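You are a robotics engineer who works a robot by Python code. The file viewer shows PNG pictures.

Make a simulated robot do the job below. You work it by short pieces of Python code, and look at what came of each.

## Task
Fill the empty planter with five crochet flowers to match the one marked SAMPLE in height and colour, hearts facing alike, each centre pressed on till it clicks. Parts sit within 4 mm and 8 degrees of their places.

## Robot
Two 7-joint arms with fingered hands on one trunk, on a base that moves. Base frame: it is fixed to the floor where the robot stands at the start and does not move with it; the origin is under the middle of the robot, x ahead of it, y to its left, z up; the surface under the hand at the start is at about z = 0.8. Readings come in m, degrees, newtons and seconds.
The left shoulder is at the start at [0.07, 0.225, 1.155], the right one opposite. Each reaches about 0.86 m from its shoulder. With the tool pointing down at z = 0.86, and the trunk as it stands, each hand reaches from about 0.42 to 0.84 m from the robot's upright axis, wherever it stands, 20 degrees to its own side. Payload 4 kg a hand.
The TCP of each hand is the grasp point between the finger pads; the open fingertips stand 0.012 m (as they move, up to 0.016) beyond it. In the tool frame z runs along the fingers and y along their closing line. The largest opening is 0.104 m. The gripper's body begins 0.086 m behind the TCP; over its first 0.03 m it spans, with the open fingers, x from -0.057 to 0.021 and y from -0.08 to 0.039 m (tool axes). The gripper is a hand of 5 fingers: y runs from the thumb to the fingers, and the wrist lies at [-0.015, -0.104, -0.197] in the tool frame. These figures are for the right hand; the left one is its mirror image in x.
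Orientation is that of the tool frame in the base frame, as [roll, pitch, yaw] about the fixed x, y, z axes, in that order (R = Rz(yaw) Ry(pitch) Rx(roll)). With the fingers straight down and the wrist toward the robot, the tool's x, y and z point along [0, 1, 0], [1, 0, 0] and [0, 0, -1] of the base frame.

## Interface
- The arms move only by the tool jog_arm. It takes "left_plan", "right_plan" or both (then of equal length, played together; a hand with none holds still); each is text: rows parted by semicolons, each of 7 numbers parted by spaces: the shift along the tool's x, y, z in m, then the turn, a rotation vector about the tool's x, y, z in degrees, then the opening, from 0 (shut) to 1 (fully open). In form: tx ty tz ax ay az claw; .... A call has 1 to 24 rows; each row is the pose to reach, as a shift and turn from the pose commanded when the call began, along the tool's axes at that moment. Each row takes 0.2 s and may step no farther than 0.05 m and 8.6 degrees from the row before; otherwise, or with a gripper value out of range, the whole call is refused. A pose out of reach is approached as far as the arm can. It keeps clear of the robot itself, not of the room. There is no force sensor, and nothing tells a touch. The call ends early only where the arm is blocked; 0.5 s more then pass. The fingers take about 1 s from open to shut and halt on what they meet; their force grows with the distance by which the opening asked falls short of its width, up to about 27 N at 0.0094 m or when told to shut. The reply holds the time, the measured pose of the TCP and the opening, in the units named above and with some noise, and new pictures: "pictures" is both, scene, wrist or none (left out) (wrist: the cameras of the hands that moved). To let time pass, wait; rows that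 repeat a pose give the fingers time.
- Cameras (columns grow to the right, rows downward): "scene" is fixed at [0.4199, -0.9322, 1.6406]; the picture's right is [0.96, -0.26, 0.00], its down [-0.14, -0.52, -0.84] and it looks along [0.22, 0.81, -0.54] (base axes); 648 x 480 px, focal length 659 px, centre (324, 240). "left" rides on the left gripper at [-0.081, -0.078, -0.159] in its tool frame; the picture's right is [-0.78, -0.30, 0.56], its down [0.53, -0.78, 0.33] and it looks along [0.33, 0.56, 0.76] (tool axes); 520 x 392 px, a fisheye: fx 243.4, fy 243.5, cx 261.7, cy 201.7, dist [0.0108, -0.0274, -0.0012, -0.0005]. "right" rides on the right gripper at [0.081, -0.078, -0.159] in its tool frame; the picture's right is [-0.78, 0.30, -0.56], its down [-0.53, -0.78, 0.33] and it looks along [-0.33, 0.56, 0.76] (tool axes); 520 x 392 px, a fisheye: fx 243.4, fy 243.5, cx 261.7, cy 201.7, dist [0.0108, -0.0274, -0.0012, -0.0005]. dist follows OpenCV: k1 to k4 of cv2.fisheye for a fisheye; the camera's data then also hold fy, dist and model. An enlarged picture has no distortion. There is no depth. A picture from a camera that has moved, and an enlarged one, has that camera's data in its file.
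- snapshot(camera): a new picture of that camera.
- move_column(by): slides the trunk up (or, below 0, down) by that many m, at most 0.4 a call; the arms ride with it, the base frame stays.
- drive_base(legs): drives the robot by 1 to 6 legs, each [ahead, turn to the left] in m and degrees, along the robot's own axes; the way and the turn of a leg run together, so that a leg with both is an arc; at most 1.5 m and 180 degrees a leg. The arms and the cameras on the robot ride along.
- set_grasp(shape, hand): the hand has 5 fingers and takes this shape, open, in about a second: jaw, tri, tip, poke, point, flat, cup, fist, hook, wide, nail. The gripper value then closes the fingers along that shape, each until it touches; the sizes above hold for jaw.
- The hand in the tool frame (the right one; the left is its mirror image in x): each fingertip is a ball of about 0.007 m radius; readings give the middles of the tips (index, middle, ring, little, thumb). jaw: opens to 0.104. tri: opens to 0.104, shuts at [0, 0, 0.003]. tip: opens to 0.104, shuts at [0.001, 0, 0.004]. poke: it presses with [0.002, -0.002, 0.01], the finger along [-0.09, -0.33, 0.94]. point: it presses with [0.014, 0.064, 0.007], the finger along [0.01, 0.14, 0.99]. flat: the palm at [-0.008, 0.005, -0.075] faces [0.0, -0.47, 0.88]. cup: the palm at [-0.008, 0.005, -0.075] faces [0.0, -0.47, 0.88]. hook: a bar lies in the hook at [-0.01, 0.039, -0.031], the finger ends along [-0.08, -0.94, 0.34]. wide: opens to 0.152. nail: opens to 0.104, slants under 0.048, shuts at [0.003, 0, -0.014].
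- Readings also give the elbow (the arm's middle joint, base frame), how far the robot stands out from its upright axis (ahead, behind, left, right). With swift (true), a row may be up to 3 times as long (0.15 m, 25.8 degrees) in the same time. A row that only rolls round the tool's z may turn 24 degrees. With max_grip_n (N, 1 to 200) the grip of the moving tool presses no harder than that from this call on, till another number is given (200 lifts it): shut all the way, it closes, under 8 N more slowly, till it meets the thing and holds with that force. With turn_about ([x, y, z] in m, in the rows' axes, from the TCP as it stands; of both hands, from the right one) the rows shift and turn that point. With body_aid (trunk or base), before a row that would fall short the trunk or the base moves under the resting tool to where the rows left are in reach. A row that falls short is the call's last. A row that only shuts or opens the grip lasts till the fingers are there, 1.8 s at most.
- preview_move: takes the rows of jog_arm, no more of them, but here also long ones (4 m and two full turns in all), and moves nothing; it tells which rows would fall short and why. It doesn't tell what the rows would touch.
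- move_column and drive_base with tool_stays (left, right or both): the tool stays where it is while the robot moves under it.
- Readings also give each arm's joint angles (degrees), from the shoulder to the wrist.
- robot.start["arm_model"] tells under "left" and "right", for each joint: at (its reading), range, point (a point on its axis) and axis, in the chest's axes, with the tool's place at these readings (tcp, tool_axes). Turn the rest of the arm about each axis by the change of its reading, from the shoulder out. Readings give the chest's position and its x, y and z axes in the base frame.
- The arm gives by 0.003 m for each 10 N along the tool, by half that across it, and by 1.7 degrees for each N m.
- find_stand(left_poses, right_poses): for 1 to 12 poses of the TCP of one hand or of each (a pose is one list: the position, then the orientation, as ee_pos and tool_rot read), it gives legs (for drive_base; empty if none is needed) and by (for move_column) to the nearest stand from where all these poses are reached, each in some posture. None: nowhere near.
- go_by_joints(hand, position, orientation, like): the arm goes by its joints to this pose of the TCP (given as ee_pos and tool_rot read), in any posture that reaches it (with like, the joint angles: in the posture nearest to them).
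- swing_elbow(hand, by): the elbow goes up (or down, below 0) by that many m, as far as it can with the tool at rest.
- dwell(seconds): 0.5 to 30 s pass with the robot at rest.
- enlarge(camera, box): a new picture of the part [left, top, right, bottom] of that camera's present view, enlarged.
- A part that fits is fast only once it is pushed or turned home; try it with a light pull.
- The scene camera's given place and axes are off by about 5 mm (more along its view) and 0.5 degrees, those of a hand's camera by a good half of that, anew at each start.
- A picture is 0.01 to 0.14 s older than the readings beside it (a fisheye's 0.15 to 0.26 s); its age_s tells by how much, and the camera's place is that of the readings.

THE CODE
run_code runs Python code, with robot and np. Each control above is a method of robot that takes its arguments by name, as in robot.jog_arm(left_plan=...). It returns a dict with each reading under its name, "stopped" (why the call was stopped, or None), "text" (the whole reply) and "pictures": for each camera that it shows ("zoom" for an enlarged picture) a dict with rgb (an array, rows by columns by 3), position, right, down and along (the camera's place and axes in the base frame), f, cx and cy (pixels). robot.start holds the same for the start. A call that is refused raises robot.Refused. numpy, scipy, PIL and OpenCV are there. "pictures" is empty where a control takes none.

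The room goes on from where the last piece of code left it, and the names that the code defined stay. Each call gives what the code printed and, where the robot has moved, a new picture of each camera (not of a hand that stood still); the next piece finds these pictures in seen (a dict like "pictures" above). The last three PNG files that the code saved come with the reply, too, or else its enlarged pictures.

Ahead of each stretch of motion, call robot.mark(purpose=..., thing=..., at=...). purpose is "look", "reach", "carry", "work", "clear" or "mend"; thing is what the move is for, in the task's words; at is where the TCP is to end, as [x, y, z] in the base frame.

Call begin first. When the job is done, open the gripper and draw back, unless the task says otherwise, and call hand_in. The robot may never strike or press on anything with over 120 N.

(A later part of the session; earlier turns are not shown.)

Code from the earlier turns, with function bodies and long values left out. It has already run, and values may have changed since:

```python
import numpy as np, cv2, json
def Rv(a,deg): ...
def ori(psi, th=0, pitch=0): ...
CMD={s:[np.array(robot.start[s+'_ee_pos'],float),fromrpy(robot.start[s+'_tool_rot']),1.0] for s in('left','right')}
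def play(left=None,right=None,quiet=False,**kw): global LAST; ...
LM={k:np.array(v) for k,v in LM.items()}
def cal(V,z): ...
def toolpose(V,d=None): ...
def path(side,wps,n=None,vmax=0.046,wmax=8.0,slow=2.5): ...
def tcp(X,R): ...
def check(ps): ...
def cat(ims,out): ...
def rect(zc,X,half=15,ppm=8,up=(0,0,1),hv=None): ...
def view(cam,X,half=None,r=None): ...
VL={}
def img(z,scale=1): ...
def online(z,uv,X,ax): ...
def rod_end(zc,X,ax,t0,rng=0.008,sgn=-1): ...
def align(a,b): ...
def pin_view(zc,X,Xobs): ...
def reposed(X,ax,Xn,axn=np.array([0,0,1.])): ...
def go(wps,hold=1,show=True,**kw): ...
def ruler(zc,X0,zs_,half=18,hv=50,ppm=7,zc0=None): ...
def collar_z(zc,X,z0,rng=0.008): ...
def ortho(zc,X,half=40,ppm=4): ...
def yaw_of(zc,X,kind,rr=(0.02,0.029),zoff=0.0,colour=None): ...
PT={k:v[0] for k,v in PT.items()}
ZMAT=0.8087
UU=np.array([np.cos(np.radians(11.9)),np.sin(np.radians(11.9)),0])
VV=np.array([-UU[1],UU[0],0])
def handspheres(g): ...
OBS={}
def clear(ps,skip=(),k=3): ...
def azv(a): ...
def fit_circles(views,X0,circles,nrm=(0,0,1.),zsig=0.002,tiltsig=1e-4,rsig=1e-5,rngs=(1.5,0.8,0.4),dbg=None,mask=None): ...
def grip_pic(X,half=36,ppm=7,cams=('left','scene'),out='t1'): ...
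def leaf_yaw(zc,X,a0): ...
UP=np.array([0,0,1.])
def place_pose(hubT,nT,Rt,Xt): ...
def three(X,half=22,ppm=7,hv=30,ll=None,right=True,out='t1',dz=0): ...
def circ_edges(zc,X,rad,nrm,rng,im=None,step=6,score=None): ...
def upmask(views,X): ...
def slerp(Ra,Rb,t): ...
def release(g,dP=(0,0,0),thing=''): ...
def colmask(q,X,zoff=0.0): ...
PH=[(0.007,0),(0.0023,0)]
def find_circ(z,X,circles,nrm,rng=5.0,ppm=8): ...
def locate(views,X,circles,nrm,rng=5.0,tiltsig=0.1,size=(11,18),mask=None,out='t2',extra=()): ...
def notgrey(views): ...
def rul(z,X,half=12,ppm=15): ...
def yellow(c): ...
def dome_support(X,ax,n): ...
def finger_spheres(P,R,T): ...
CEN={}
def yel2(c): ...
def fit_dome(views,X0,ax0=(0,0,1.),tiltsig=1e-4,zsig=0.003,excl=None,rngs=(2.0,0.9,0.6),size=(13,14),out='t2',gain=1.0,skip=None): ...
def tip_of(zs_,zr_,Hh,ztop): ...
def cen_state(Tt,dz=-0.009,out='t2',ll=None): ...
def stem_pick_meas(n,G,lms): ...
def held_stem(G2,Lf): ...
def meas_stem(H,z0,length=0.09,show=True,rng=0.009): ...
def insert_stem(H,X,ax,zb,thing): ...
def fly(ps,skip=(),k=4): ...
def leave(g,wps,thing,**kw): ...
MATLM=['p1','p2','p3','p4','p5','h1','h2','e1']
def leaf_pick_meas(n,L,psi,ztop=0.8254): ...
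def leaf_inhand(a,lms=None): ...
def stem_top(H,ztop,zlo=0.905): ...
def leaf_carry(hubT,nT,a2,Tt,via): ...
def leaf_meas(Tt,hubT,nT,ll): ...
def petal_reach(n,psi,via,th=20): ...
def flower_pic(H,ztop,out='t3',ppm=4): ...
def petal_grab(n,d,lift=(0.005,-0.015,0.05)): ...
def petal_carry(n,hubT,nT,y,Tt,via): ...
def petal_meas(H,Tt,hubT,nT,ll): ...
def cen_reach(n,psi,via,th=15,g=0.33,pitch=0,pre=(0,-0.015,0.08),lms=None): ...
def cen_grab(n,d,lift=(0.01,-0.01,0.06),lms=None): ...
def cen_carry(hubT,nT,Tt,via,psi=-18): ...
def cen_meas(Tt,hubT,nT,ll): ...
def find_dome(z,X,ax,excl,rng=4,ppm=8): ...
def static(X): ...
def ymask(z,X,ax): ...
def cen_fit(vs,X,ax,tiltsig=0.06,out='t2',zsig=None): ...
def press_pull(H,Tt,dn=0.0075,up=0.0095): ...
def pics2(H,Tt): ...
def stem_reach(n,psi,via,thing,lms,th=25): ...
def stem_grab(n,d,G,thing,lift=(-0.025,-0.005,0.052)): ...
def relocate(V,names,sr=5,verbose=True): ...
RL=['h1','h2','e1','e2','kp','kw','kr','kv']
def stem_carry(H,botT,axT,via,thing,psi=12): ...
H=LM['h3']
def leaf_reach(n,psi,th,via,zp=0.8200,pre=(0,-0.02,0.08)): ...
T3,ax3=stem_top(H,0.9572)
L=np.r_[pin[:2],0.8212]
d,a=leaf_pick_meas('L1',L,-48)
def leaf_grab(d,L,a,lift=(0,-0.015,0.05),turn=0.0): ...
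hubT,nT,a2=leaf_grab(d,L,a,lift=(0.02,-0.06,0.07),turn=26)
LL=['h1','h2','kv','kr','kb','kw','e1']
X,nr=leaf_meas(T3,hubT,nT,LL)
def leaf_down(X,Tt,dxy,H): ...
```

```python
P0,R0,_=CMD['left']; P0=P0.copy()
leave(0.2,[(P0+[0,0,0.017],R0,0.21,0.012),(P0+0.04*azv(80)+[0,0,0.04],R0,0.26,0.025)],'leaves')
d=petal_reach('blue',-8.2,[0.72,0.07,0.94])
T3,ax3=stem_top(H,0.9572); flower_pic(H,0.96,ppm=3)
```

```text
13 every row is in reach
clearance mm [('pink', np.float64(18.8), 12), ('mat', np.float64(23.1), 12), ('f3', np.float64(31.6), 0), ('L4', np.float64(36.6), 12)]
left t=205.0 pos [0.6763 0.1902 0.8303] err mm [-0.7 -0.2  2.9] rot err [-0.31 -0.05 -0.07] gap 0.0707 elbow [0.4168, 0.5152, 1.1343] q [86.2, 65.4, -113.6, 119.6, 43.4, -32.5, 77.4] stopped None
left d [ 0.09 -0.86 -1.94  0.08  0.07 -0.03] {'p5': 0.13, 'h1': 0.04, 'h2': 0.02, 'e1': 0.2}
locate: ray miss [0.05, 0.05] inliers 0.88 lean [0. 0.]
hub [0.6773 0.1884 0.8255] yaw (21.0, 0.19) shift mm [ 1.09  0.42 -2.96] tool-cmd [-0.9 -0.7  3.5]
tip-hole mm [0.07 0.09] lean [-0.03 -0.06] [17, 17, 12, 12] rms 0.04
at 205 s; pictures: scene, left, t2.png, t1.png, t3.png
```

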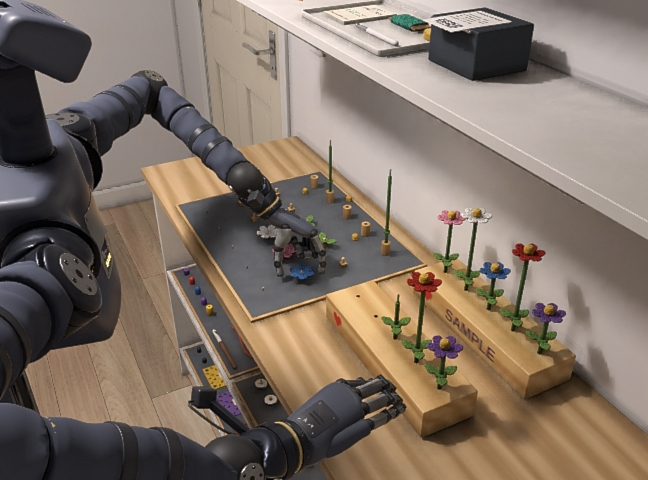

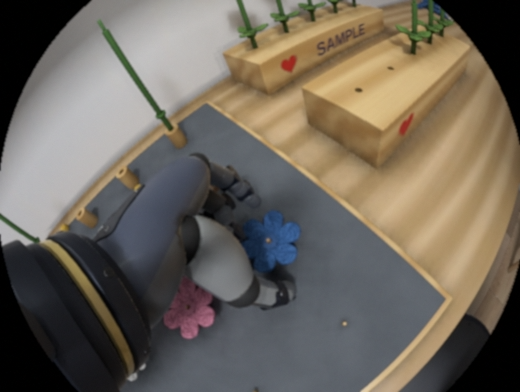

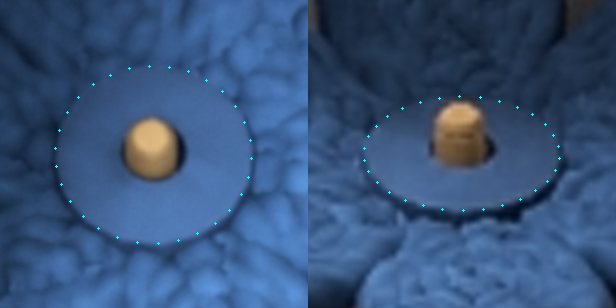

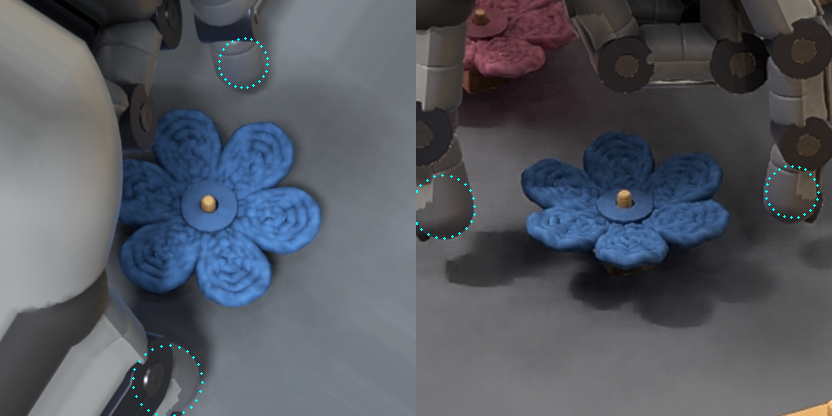

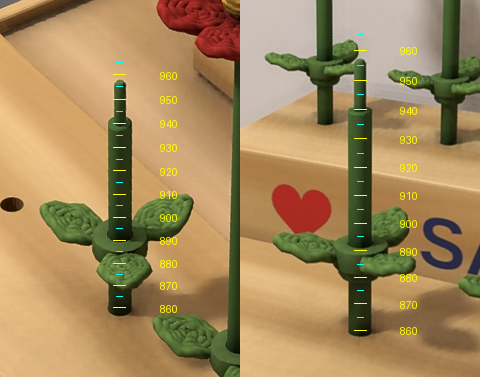

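```python
def petal_grab(n,d,lift=(0.005,-0.015,0.05)):
    Pn=CMD['left'][0]+d; R=CMD['left'][1]
    robot.mark(purpose='reach',thing=n+' petals',at=Pn.round(3).tolist())
    r=play(left=[(Pn,R,0.66),(Pn,R,0.6),(Pn,R,0.3),(Pn,R,0.3)],max_grip_n=5,quiet=True); print('closed',r['left_finger_gap'],r['left_fingertips'][0],r['left_fingertips'][4])
    T=np.array(r['left_fingertips'])
    if not 0.056<T[0,1]-T[4,1]<0.066: grip_pic(PT[n],half=45,ppm=5); print('ODD GRIP'); return None
    robot.mark(purpose='carry',thing=n+' petals',at=(Pn+lift).round(3).tolist())
    go([(Pn+[0,0,0.013],None,None,0.006),(Pn+lift,None,None,0.025)])
    c=CMD['left'][0]+CMD['left'][1]@np.array([-0.0005,-0.0003,0.0025])+[-0.001,0,0.002]
    zl=view('left',c,50); relocate(VL['left'],MATLM); zl=cal(VL['left'],zl); zs=view('scene',c)
    X,nr=locate([zl,zs],c,PH,UP,rng=4,size=(11,14),out='t2')
    P,Rr=toolpose(VL['left']); hubT=Rr.T@(X-P); nT=Rr.T@nr/np.linalg.norm(nr); y=yaw_of(zl,X,6,(0.022,0.028))[0]; print('hub in tool',(hubT*1000).round(1),'yaw',y)
    cat([img(rect(z,c,42,4.5)) for z in(zl,zs)],'t1'); OBS[n]=(*OBS[n][:2],0.0085,0.8,0.829); return hubT,nT,y
hubT,nT,y=petal_grab('blue',np.array([0.0011,0.0004,-0.0023]),lift=(0.01,-0.02,0.06))
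```

```text
closed 0.0466 [0.0, 0.0307, 0.0043] [0.0001, -0.0319, 0.0033]
left t=208.4 pos [0.6862 0.1714 0.887 ] err mm [-1.9  0.6  1.9] rot err [-0.31 -0.05 -0.07] gap 0.0467 elbow [0.4261, 0.5138, 1.1507] q [93.4, 63.9, -110.5, 122.1, 54.3, -39.3, 73.6] stopped None
  tips [0.0, 0.0307, 0.0043] [0.0001, -0.0319, 0.0033]
left d [ 0.58  1.31  0.13 -0.11  0.05  0.03] {'p5': 0.01, 'h1': 0.05, 'h2': 0.01, 'e1': 0.17}
locate: ray miss [0.69, 0.69] inliers 0.68 lean [-1.5  0.9]
hub in tool [-2.  -0.8  0.2] yaw 20.1
at 208 s; pictures: scene, left, t2.png, t1.png
```

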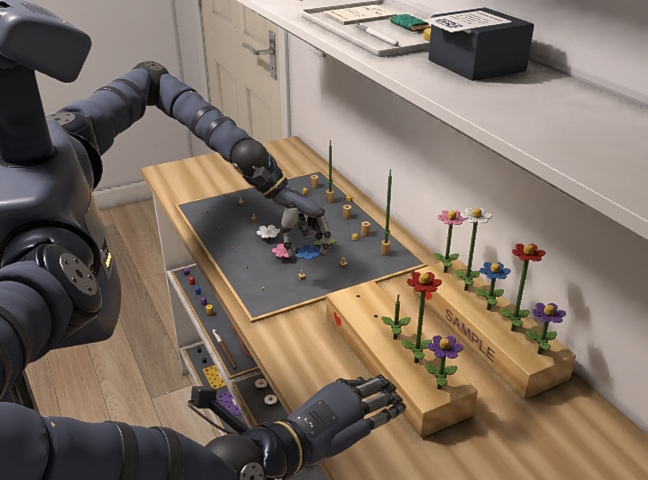

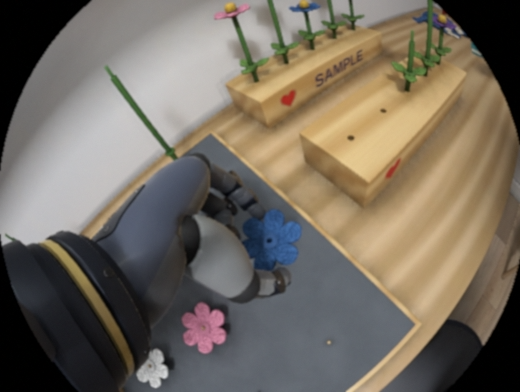

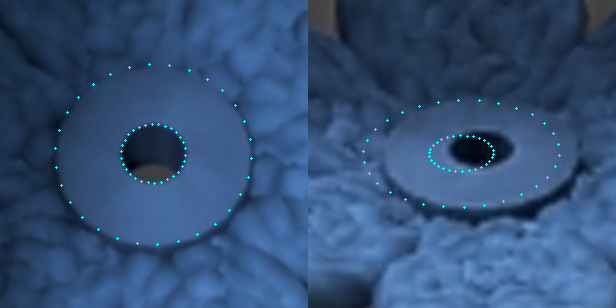

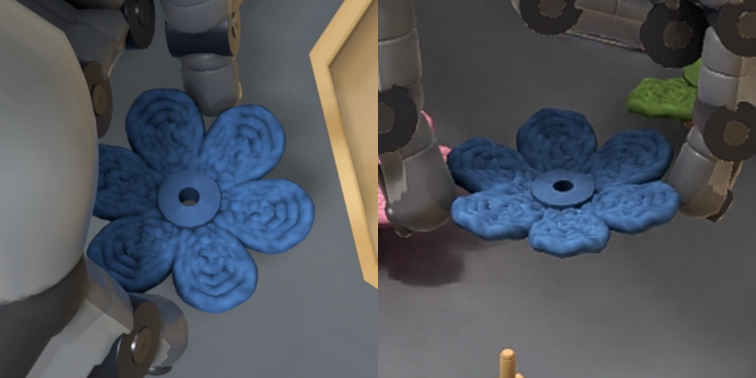

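```python
hubT=np.array([-0.0007,-0.0006,0.0018])
petal_carry('blue',hubT,nT,y,T3-[0,0,0.001],[0.72,0.1,0.955])
X,nr,vs=petal_meas(H,T3,hubT,nT,LL); T3b,_=stem_top(H,0.9572)
```

```text
10 every row is in reach
clearance mm [('f3', np.float64(12.5), 9), ('f4', np.float64(32.9), 9), ('f4c', np.float64(54.4), 9), ('blue', np.float64(65.6), 0)]
left t=210.9 pos [ 0.7776 -0.0978  0.9714] err mm [-1.1  0.5  2.3] rot err [-0.13  0.06  0.09] gap 0.0467 elbow [0.5868, 0.2563, 1.1968] q [98.8, 8.8, -100.0, 89.8, 59.6, -69.8, 110.4] stopped None
left d [ 0.23 -0.34 -1.41  0.06 -0.02 -0.06] {'h1': 0.03, 'kv': 0.1, 'kr': 0.05, 'kb': 0.5, 'kw': 0.26}
locate: ray miss [0.0, 0.0] inliers 0.86 lean [-0.1 -1. ]
hub-tip mm [ 0.18 -0.76 12.84] in tool [-1.4  0.5  2.5]
tip-hole mm [0.13 0.18] lean [-0.   -0.05] [17, 17, 8, 12] rms 0.02
at 211 s; pictures: scene, left, t1.png, t2.png
```

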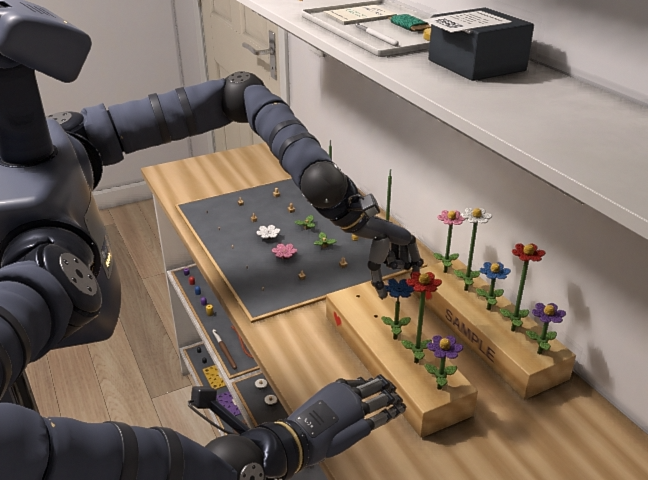

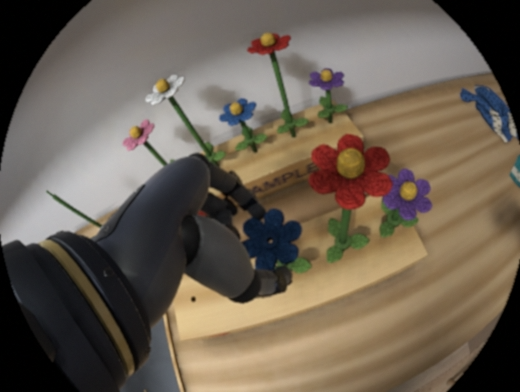

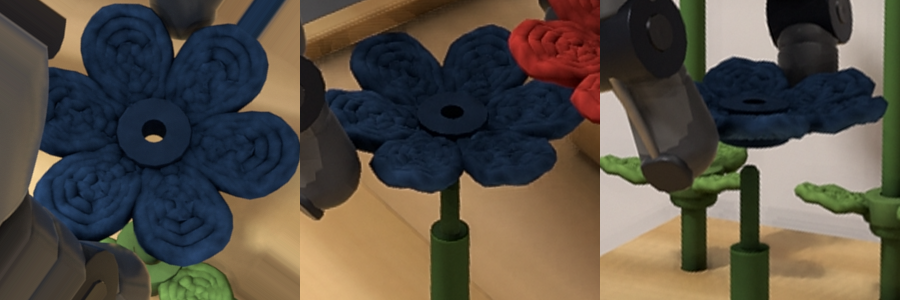

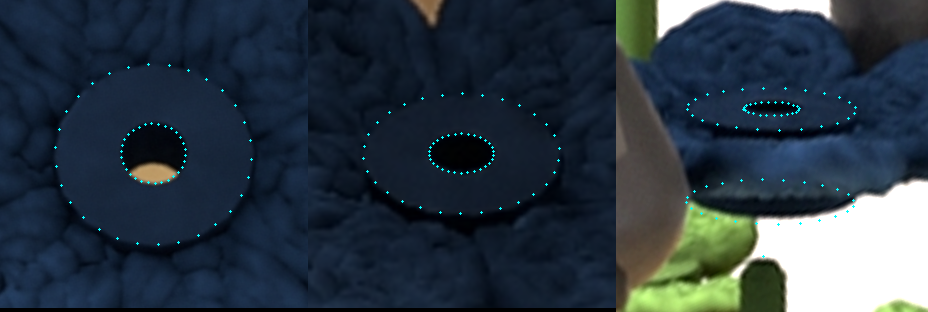

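```python
def petal_down(n,X,nr,Tt,ll,extra=(0,0)):
    Pn=CMD['left'][0]+np.r_[(Tt-X+0.007*nr)[:2]+np.array(extra),0]; tot=X[2]-(Tt[2]-0.0098)
    robot.mark(purpose='carry',thing=n+' petals',at=(Pn-[0,0,tot]).round(3).tolist())
    go([(Pn-[0,0,0.003],None,None,0.003),(Pn-[0,0,tot],None,None,0.004)])
    three(Tt+[0,0,-0.009],half=30,ppm=5,hv=28,dz=-0.012,ll=ll)
petal_down('blue',X,nr,T3,LL)
for psi in(45,60,70,80):
    R=ori(psi,15); print(psi,end=' '); clear([(tcp(CEN['c4']+[0,0,z_],R),R,0.3) for z_ in(0.0075,0.03,0.06)],skip=('c4','mat'),k=3)
for psi in(-30,-20,-10):
    R=ori(psi,15); print(psi,end=' '); clear([(tcp(CEN['c4']+[0,0,z_],R),R,0.3) for z_ in(0.0075,0.03,0.06)],skip=('c4','mat'),k=3)
```

```text
left t=212.8 pos [ 0.7781 -0.0982  0.9488] err mm [-0.4 -0.5  2.3] rot err [-0.13  0.06  0.09] gap 0.0467 elbow [0.5888, 0.2565, 1.1828] q [96.5, 8.7, -101.1, 89.8, 56.9, -68.8, 111.7] stopped None
  tips [0.0, 0.0307, 0.0043] [0.0003, -0.0319, 0.0028]
left d [ 0.35 -0.09 -2.25  0.06 -0.01 -0.13] {'h1': 0.05, 'kv': 0.09, 'kr': 0.21, 'kb': 0.48, 'kw': 0.17}
45 clearance mm [('sock4', np.float64(-3.9), 0), ('L4', np.float64(10.3), 0), ('mat', np.float64(14.9), 0)]
60 clearance mm [('sock4', np.float64(3.1), 0), ('mat', np.float64(14.9), 0), ('L4', np.float64(17.1), 0)]
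70 clearance mm [('sock4', np.float64(7.3), 0), ('mat', np.float64(14.9), 0), ('L4', np.float64(17.6), 0)]
80 clearance mm [('s5', np.float64(3.3), 0), ('sock4', np.float64(11.1), 0), ('L4', np.float64(12.4), 0)]
-30 clearance mm [('sock4', np.float64(-5.9), 0), ('mat', np.float64(14.9), 0), ('L4', np.float64(19.2), 0)]
-20 clearance mm [('sock4', np.float64(-5.0), 0), ('L4', np.float64(14.2), 0), ('mat', np.float64(14.9), 0)]
-10 clearance mm [('sock4', np.float64(-4.6), 0), ('L4', np.float64(9.9), 0), ('mat', np.float64(14.9), 0)]
at 213 s; pictures: scene, left, t1.png
```

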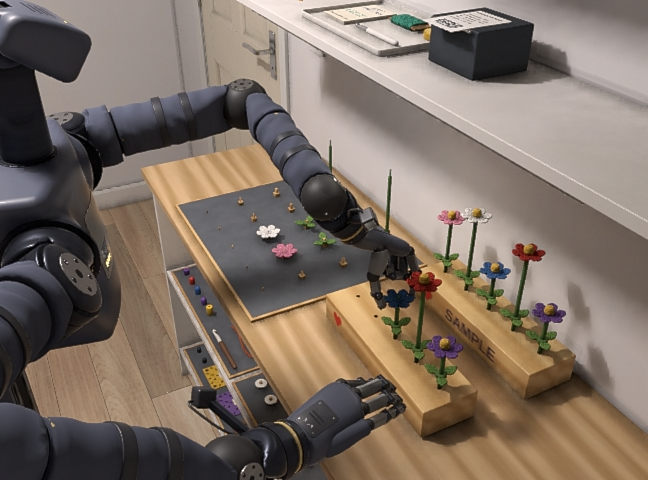

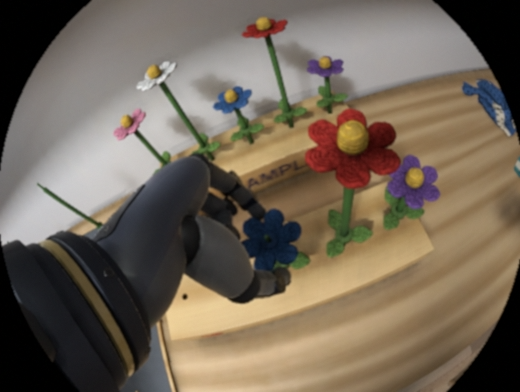

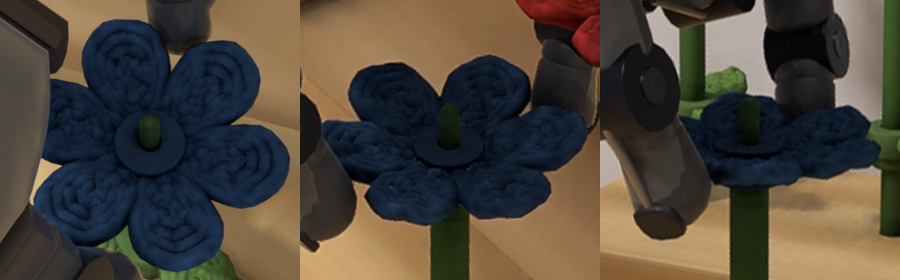

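```python
import inspect
print(CMD['left']); print(OBS); print(H,T3)
flower_pic(H,0.9572,'/tmp/f.png')
```

```text
[array([ 0.7785, -0.0977,  0.9465]), array([[-0.2325,  0.9711,  0.0534],
       [ 0.9136,  0.2369, -0.3305],
       [-0.3336, -0.028 , -0.9423]]), 0.3]
{'sock1': (np.float64(0.8090435845141943), np.float64(0.5845802409534698), 0.01, 0.8, 0.839), 'sock2': (np.float64(0.8275256194033087), np.float64(0.4964558088425996), 0.01, 0.8, 0.839), 's2': (np.float64(0.8275256194033087), np.float64(0.4964558088425996), 0.005, 0.8, np.float64(0.979741291362611)), 'c2': (np.float64(0.7765541669288483), np.float64(0.556326466873682), 0.0085, 0.8, 0.824), 'sock3': (np.float64(0.846027166417234), np.float64(0.4082129857423284), 0.01, 0.8, 0.839), 'c3': (np.float64(0.8743113949603886), np.float64(0.48598671125212684), 0.0085, 0.8, 0.824), 'sock4': (np.float64(0.8645439332014198), np.float64(0.3200872248555537), 0.01, 0.8, 0.839), 'c4': (np.float64(0.8343142238560137), np.float64(0.3070917048946645), 0.0085, 0.8, 0.824), 'sock5': (np.float64(0.8830575901897568), np.float64(0.23186957886132722), 0.01, 0.8, 0.839), 's5': (np.float64(0.8830575901897568), np.float64(0.23186957886132722), 0.005, 0.8, np.float64(1.019981290927146)), 'kp': (np.float64(0.9480359644075856), np.float64(0.0627224254232223), 0.033, 0.8, np.float64(1.002609786365776)), 'kw': (np.float64(0.9623326541615715), np.float64(-0.0037715858051949), 0.033, 0.8, np.float64(1.0426825352705527)), 'kb': (np.float64(0.976747585149553), np.float64(-0.07019357701696885), 0.033, 0.8, np.float64(0.9624573311219289)), 'kr': (np.float64(0.9907975417653873), np.float64(-0.13661241141884137), 0.033, 0.8, np.float64(1.0426330101007755)), 'kv': (np.float64(1.0049284437035724), np.float64(-0.20330285207412965), 0.033, 0.8, np.float64(0.9623551032444878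)), 'L2': (np.float64(0.7200786524654996), np.float64(0.4732525514952499), 0.0085, 0.8, 0.829), 'L3': (np.float64(0.7383502052053178), np.float64(0.3852259845102304), 0.032, 0.8, 0.829), 'L4': (np.float64(0.756621757945136), np.float64(0.29719941752521084), 0.032, 0.8, 0.829), 'L5': (np.float64(0.7748933106849542), np.float64(0.2091728505401913), 0.0085, 0.8, 0.829), 'blue': (np.float64(0.6771610114798697), np.float64(0.18865366332449365), 0.0085, 0.8, 0.829), 'pink': (np.float64(0.6585543832671449), np.float64(0.27678461518283315), 0.033, 0.8, 0.831), 'white': (np.float64(0.6401763561693596), np.float64(0.364907188600181), 0.033, 0.8, 0.831), 'purple': (np.float64(0.6216840285141046), np.float64(0.4530339512380246), 0.0085, 0.8, 0.829), 'red': (np.float64(0.6031917008588497), np.float64(0.5411607138758683), 0.0085, 0.8, 0.829), 'peg1': (np.float64(0.7018070997256816), np.float64(0.5612791184802695), 0.0085, 0.8, 0.829), 'f5': (np.float64(0.804168908820675), np.float64(-0.23332318771649338), 0.03, 0.8, 0.952), 'f5c': (np.float64(0.804168908820675), np.float64(-0.23332318771649338), 0.0085, 0.8, 0.963), 'f4': (np.float64(0.7912068677185122), np.float64(-0.16656505644296637), 0.03, 0.8, 1.032), 'f4c': (np.float64(0.7912068677185122), np.float64(-0.16656505644296637), 0.0085, 0.8, 1.042), 'f3': (np.float64(0.7783137626895219), np.float64(-0.09977482232627496), 0.004, 0.8, 0.958)}
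[ 0.7783 -0.0998  0.8597] [ 0.7784 -0.0997  0.9572]
at 213 s; pictures: f.png.png
```

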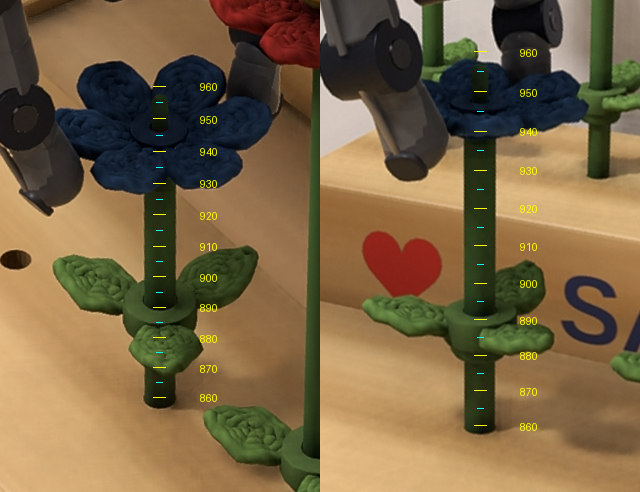

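```python
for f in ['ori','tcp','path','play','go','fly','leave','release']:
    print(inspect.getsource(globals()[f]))
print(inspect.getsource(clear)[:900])
from PIL import Image
Image.new('RGB',(8,8)).save('/tmp/n.png')
```

```text
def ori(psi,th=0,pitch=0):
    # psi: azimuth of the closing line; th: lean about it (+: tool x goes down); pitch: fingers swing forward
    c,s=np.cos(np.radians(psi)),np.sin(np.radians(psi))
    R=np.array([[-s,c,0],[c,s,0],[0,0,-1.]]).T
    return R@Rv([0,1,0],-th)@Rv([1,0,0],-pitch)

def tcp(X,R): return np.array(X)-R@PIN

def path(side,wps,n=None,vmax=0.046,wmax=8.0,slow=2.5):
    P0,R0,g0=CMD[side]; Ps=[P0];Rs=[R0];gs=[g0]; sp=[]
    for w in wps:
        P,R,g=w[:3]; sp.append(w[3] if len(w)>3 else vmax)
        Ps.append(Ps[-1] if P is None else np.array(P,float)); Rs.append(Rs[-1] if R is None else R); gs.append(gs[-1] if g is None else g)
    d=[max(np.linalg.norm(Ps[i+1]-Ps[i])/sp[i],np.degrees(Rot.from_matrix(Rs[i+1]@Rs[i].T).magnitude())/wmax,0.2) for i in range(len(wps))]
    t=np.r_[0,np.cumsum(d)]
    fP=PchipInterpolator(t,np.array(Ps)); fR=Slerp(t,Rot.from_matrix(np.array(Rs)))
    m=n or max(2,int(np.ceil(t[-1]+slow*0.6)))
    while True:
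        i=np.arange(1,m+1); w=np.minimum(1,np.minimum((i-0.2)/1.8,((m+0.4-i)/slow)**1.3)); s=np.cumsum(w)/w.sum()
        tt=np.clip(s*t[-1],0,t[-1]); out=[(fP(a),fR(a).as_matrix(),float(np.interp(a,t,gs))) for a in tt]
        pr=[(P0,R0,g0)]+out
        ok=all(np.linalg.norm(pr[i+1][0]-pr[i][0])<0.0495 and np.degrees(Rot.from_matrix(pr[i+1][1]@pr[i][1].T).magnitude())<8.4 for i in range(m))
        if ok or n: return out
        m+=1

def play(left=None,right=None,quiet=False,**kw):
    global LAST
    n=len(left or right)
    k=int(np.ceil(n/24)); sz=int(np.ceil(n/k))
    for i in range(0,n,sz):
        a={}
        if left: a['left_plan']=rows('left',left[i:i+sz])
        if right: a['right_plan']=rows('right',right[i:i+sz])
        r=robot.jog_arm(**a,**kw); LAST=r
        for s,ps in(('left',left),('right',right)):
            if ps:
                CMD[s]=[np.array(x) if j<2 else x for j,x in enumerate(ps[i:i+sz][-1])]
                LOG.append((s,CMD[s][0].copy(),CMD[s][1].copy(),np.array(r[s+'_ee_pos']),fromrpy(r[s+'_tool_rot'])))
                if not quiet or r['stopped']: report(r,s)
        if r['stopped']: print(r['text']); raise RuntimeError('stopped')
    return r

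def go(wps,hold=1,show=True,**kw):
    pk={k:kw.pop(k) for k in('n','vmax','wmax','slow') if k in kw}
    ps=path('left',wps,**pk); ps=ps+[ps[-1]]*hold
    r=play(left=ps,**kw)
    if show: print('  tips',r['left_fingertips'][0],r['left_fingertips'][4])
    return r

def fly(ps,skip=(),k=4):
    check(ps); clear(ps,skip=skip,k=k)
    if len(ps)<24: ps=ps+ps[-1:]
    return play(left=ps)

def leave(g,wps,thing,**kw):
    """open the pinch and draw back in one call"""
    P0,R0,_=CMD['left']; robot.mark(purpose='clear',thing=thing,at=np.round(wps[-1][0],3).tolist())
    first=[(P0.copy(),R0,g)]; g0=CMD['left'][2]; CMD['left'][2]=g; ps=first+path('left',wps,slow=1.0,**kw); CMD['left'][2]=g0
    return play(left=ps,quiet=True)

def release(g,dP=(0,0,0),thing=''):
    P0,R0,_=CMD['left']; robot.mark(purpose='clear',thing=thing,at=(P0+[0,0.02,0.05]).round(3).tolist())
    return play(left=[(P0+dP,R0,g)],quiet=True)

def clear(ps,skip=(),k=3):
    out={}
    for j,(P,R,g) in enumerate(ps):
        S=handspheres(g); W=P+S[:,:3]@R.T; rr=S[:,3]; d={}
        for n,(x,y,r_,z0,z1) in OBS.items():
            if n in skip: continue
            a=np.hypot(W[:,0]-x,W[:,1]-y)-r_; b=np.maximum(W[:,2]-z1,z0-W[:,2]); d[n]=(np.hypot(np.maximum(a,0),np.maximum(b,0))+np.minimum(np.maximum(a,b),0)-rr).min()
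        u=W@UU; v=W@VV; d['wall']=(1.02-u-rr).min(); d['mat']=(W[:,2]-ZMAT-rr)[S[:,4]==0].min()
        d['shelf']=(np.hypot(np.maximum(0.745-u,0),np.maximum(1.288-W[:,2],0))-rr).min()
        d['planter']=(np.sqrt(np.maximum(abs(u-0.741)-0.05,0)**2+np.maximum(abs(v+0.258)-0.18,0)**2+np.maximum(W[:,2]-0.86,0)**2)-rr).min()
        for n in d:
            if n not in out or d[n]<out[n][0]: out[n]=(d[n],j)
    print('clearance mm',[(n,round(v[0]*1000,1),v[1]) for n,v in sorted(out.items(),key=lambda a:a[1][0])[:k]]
at 213 s; pictures: n.png
```

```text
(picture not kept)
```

```python
Image.new('RGB',(8,8)).save('/tmp/n.png')
```

```text
at 213 s; pictures: n.png
```

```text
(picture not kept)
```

```python
Image.new('RGB',(8,8)).save('/tmp/n.png')
```

```text
at 213 s; pictures: n.png
```

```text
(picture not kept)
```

```python
print(MATLM,LL,RL,list(LM))
Image.new('RGB',(8,8)).save('/tmp/n.png')
```

```text
['p1', 'p2', 'p3', 'p4', 'p5', 'h1', 'h2', 'e1'] ['h1', 'h2', 'kv', 'kr', 'kb', 'kw', 'e1'] ['h1', 'h2', 'e1', 'e2', 'kp', 'kw', 'kr', 'kv'] ['h1', 'h2', 'h3', 'h4', 'h5', 'c1', 'c2', 'c3', 'c4', 'c5', 's1', 's2', 's3', 's4', 's5', 'kp', 'kw', 'kb', 'kr', 'kv', 'p1', 'p2', 'p3', 'p4', 'p5', 'e1', 'e2']
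at 213 s; pictures: n.png
```

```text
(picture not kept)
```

```python
P0,R0,_=CMD['left']
leave(0.6,[(P0+[-0.002,0.008,0.024],R0,0.6,0.02)],'blue petals')
OBS['f3']=(H[0],H[1],0.03,0.8,0.952)
flower_pic(H,0.9572,'t1')
R0=CMD['left'][1]
for psi,th,via,pre in[(70,15,[(0.765,0.0,0.985),(0.78,0.24,0.95)],(-0.01,0,0.08)),(66,15,[(0.765,0.0,0.985),(0.78,0.24,0.95)],(-0.015,0,0.08)),(70,10,[(0.765,0.0,0.985),(0.78,0.24,0.95)],(-0.015,0,0.08))]:
    R=ori(psi,th); C=np.r_[CEN['c4'][:2],0.8085]; Pg=tcp(C+[0,0,0.009],R)
    ps=path('left',[(np.array(v),slerp(R0,R,0.6 if i==0 else 0.9),0.45) for i,v in enumerate(via)]+[(Pg+pre,R,0.3),(Pg+[0,0,0.035],R,0.3,0.025),(Pg,R,0.3,0.014)],vmax=0.049)
    print(psi,th); check(ps); clear(ps,skip=('c4',),k=5)
```

```text
70 15
20 every row is in reach
clearance mm [('sock4', np.float64(7.3), 16), ('f3', np.float64(12.6), 0), ('mat', np.float64(16.6), 19), ('s5', np.float64(18.9), 17), ('L4', np.float64(18.9), 19)]
66 15
20 every row is in reach
clearance mm [('sock4', np.float64(5.8), 16), ('f3', np.float64(12.9), 0), ('mat', np.float64(16.6), 19), ('L4', np.float64(20.5), 19), ('s5', np.float64(25.1), 17)]
70 10
20 every row is in reach
clearance mm [('sock4', np.float64(6.2), 18), ('s5', np.float64(9.2), 16), ('f3', np.float64(12.5), 0), ('mat', np.float64(16.8), 19), ('L4', np.float64(23.1), 19)]
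at 215 s; pictures: scene, left, t1.png
```

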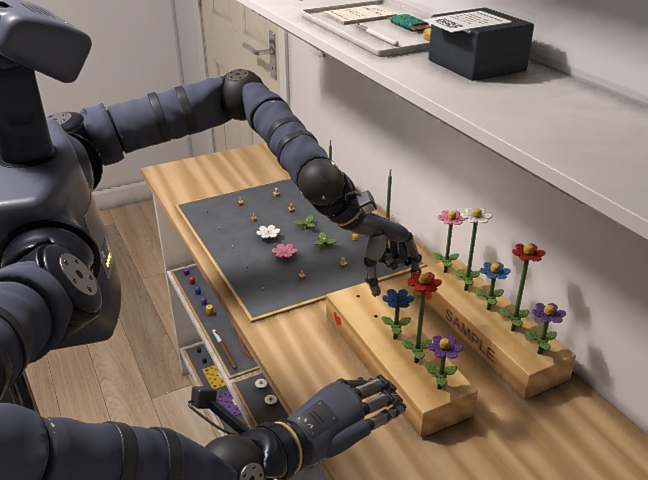

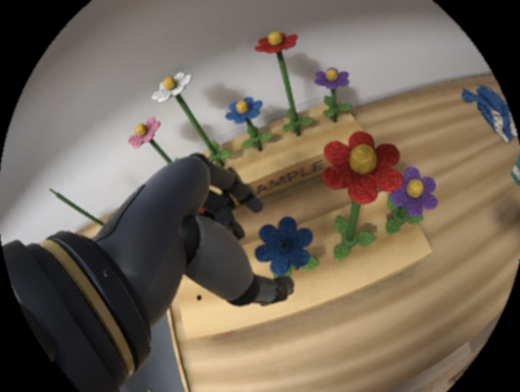

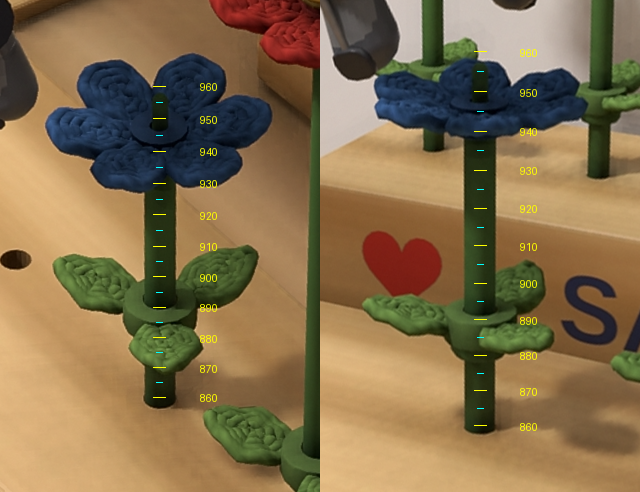

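```python
T3,_=stem_top(H,0.9572,zlo=0.905) if False else (T3,None)
d=cen_reach('c4',70,[(0.765,0.0,0.985),(0.78,0.24,0.95)],th=15,g=0.3,pre=(-0.01,0,0.08),lms=['p1','p2','p3','p4','p5','h1','h2','e1'])
```

```text
20 every row is in reach
clearance mm [('sock4', np.float64(7.3), 16), ('f3', np.float64(12.6), 0), ('mat', np.float64(16.6), 19), ('s5', np.float64(18.9), 17)]
left t=219.0 pos [0.8327 0.3062 0.8222] err mm [-0.3 -1.   1.4] rot err [ 0.03  0.09 -0.1 ] gap 0.0306 elbow [0.5279, 0.424, 1.1371] q [88.3, 40.1, -113.2, 86.5, 49.7, -76.1, 135.4] stopped None
no landmarks
centre (array([0.835 , 0.3065, 0.8077]), array([ 0., -0.,  1.]), [60, 20], 0.59) moved [ 0.5 -0.6 -0.8] shift mm [ 0.85 -0.08 -2.44] tool-cmd [-0.3 -0.6  0.9]
at 219 s; pictures: scene, left, t2.png, t1.png
```

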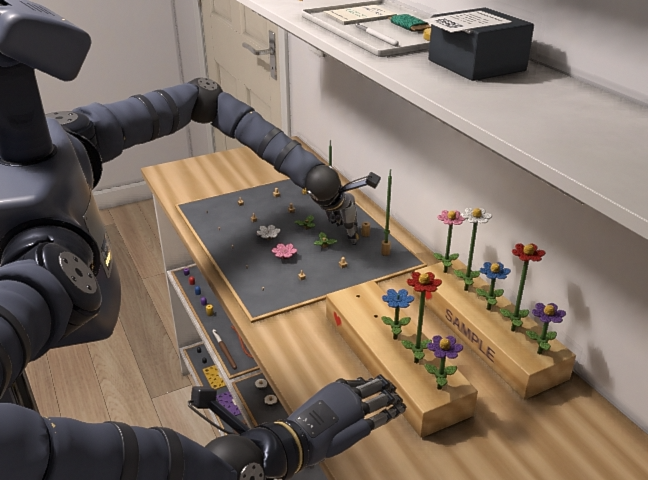

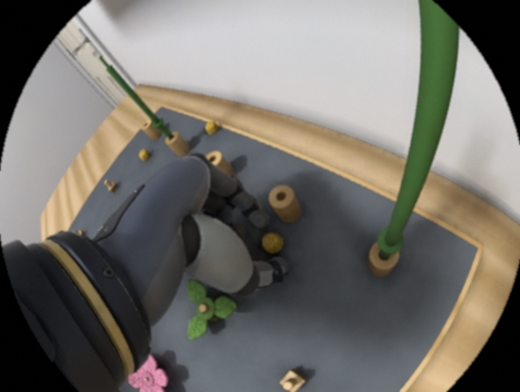

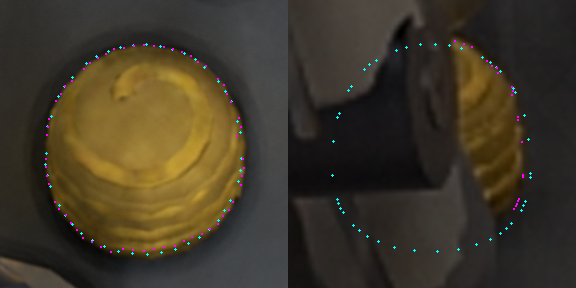

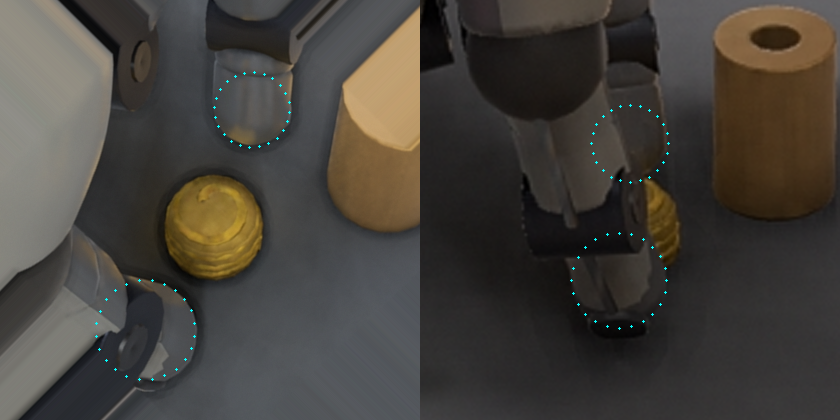

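```python
res=cen_grab('c4',d+[0.0002,0,0],lift=(-0.018,-0.01,0.06))
hubT,nT=res
```

```text
closed 0.0132 [-0.0016, 0.0126, 0.005] [0.0001, -0.013, 0.0029]
left t=223.4 pos [0.8172 0.2976 0.8796] err mm [1.1 0.5 1.3] rot err [ 0.03  0.09 -0.1 ] gap 0.013 elbow [0.5142, 0.4358, 1.1651] q [95.0, 42.9, -112.0, 94.3, 53.5, -82.5, 134.5] stopped None
  tips [-0.0011, 0.0139, 0.0036] [0.0001, -0.013, 0.0029]
no landmarks
in tool [ 2.3  0.7 11. ] lean [ 0.1 -1.8] ([32, 6], 0.89)
at 223 s; pictures: scene, left, t2.png, t1.png
```

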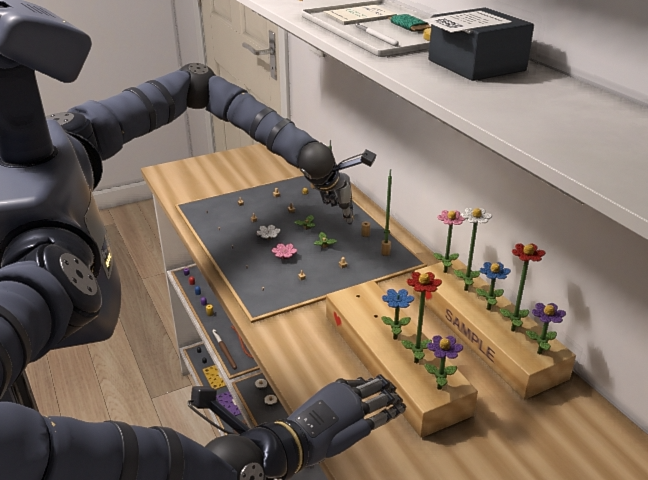

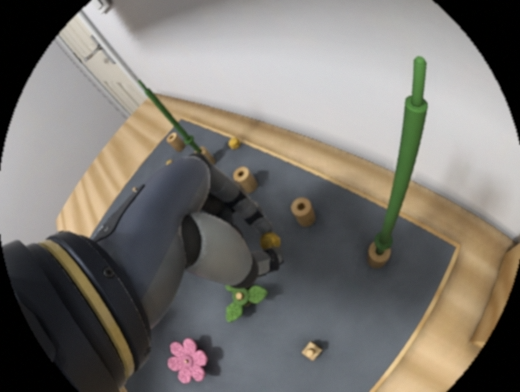

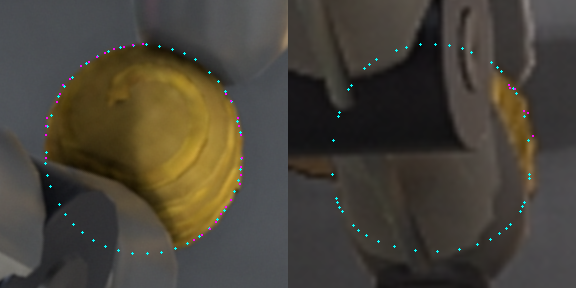

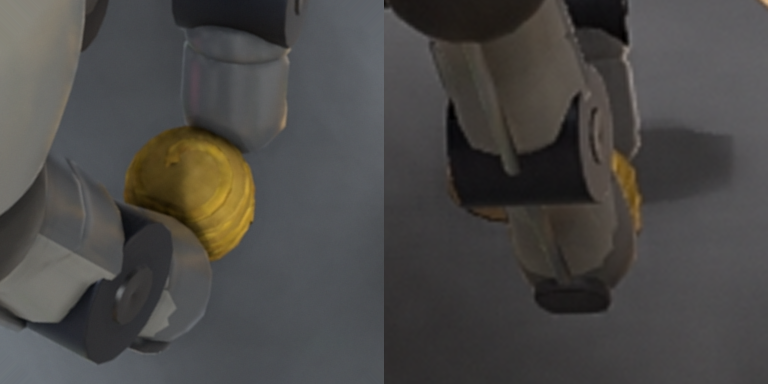

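```python
def clr(ps,skip=()):
    out={}
    for j,(P,R,g) in enumerate(ps):
        S=handspheres(g); W=P+S[:,:3]@R.T; rr=S[:,3]; d={}
        for n,(x,y,r_,z0,z1) in OBS.items():
            if n in skip: continue
            a=np.hypot(W[:,0]-x,W[:,1]-y)-r_; b=np.maximum(W[:,2]-z1,z0-W[:,2]); d[n]=(np.hypot(np.maximum(a,0),np.maximum(b,0))+np.minimum(np.maximum(a,b),0)-rr).min()
        u=W@UU; v=W@VV; d['wall']=(1.02-u-rr).min(); d['mat']=(W[:,2]-ZMAT-rr)[S[:,4]==0].min()
        d['shelf']=(np.hypot(np.maximum(0.745-u,0),np.maximum(1.288-W[:,2],0))-rr).min()
        d['planter']=(np.sqrt(np.maximum(abs(u-0.741)-0.05,0)**2+np.maximum(abs(v+0.258)-0.18,0)**2+np.maximum(W[:,2]-0.86,0)**2)-rr).min()
        for n in d:
            if n not in out or d[n]<out[n][0]: out[n]=(round(float(d[n])*1000,1),j) if (n not in out or d[n]*1000<out[n][0]) else out[n]
    return sorted(out.items(),key=lambda a:a[1][0])
R0=CMD['left'][1]; Pt,Rt=place_pose(hubT,nT,ori(-18,15),T3+[0,0,0.004])
for via in([(0.77,0.22,0.945)],[(0.775,0.26,0.93),(0.755,0.11,0.975)]):
    ps=path('left',[(np.array(v),slerp(R0,Rt,0.4 if i==len(via)-1 else 0.15),None) for i,v in enumerate(via)]+[(Pt+[-0.02,0.06,0.016],Rt,None),(Pt,Rt,None,0.03)],vmax=0.049)
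    check(ps); clear(ps,k=6)
print(Pt)
Image.new('RGB',(8,8)).save('/tmp/n.png')
```

```text
15 every row is in reach
clearance mm [('f3', np.float64(9.7), 14), ('f4', np.float64(24.6), 14), ('f4c', np.float64(46.1), 14), ('L4', np.float64(50.2), 0), ('sock4', np.float64(54.5), 0), ('s5', np.float64(69.3), 0)]
18 every row is in reach
clearance mm [('f3', np.float64(9.7), 17), ('f4', np.float64(24.6), 17), ('f4c', np.float64(46.1), 17), ('L4', np.float64(54.3), 0), ('sock4', np.float64(62.6), 0), ('s5', np.float64(76.6), 0)]
[ 0.7783 -0.0989  0.9724]
at 223 s; pictures: scene, n.png
```

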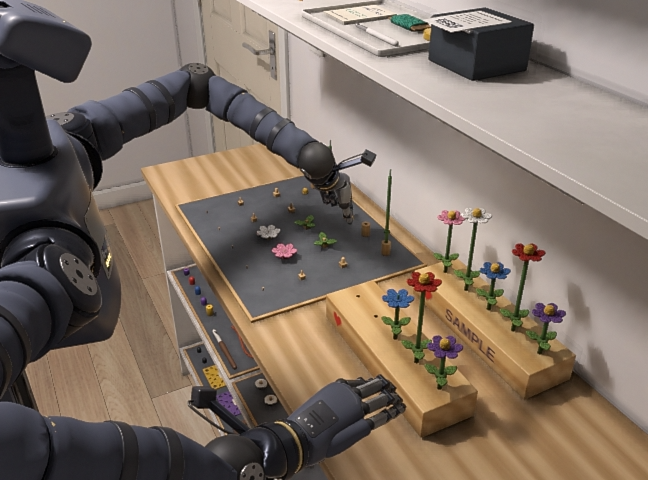

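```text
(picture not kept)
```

```python
clear([(Pt-[0,0,z],Rt,0.085) for z in(0.005,0.01,0.015,0.02)],skip=('f3',),k=3)
cen_carry(hubT,nT,T3,[(0.77,0.22,0.945)],psi=-18)
X,nr=cen_meas(T3,hubT,nT,LL)
```

```text
clearance mm [('f4', np.float64(24.6), 0), ('f4c', np.float64(46.1), 0), ('planter', np.float64(81.7), 3)]
15 every row is in reach
clearance mm [('f3', np.float64(9.7), 14), ('f4', np.float64(24.6), 14), ('f4c', np.float64(46.1), 14), ('L4', np.float64(50.2), 0)]
left t=226.8 pos [ 0.7777 -0.0981  0.9735] err mm [-0.6  0.8  1.1] rot err [-0.25  0.17 -0.18] gap 0.0113 elbow [0.5844, 0.2807, 1.2063] q [100.1, 13.2, -101.8, 85.4, 75.9, -50.4, 68.5] stopped None
[-0.0007, 0.0137, 0.0042] [0.0001, -0.013, 0.0029]
left d [ 0.7   0.7  -2.07 -0.03  0.01  0.01] {'h1': 0.07, 'h2': 0.14, 'kv': 0.17, 'kr': 0.04, 'kb': 0.67, 'kw': 0.56, 'e1': 0.65}
mouth-tip mm [-0.65  0.44  3.35] lean [0.6 1.5] ([29, 42, 35], 0.69) in tool [ 3.5  2.3 13.4]
at 227 s; pictures: scene, left, t1.png, t2.png
```

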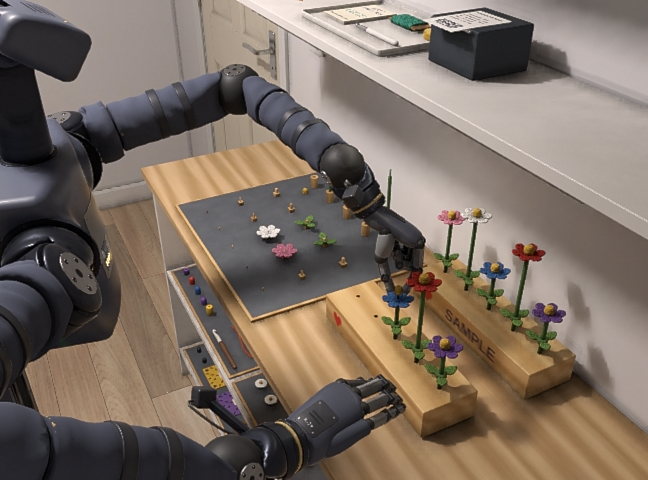

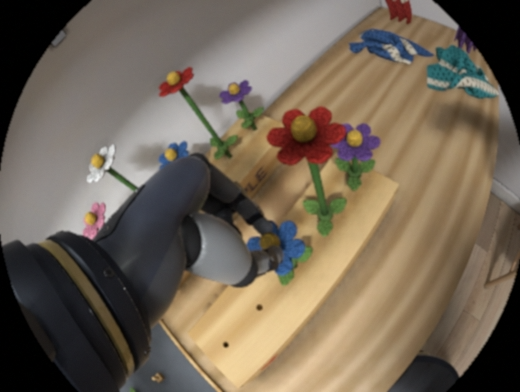

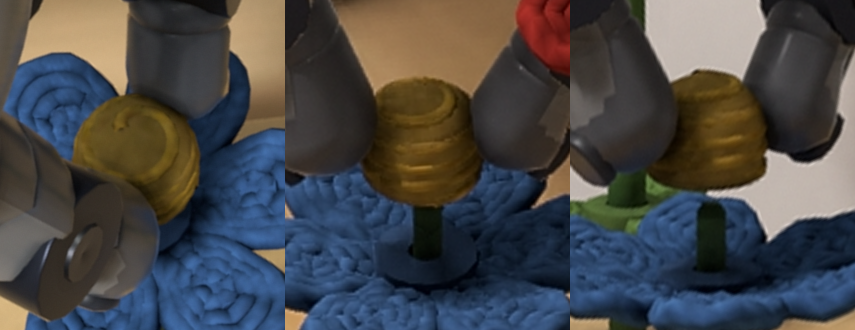

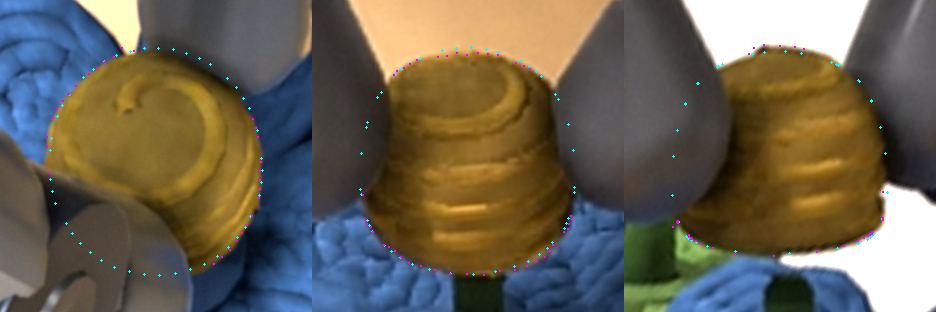

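```python
Pn=CMD['left'][0]+[0.0006,-0.0004,0]
robot.mark(purpose='carry',thing='centre',at=(Pn-[0,0,0.009]).round(3).tolist())
go([(Pn-[0,0,0.0015],None,None,0.002),(Pn-[0,0,0.009],None,None,0.003)],slow=1.4)
X,nr=cen_meas(T3,hubT+[0.001,0.001,0.001],nT,LL)
```

```text
left t=228.1 pos [ 0.7793 -0.0988  0.964 ] err mm [0.4 0.5 0.6] rot err [-0.34  0.2  -0.08] gap 0.0113 elbow [0.5863, 0.2828, 1.1968] q [99.1, 13.0, -102.2, 85.1, 74.9, -49.8, 68.9] stopped None
  tips [-0.0007, 0.0137, 0.0042] [0.0001, -0.013, 0.0029]
left d [ 0.59 -0.16 -2.56  0.1  -0.   -0.01] {'h1': 0.09, 'h2': 0.16, 'kv': 0.25, 'kr': 0.31, 'kb': 0.95, 'kw': 0.36, 'e1': 0.54}
mouth-tip mm [ 0.57 -0.73 -5.83] lean [2.1 3. ] ([29, 41, 35], 0.58) in tool [ 3.6  1.8 13.9]
at 228 s; pictures: scene, left, t1.png, t2.png
```

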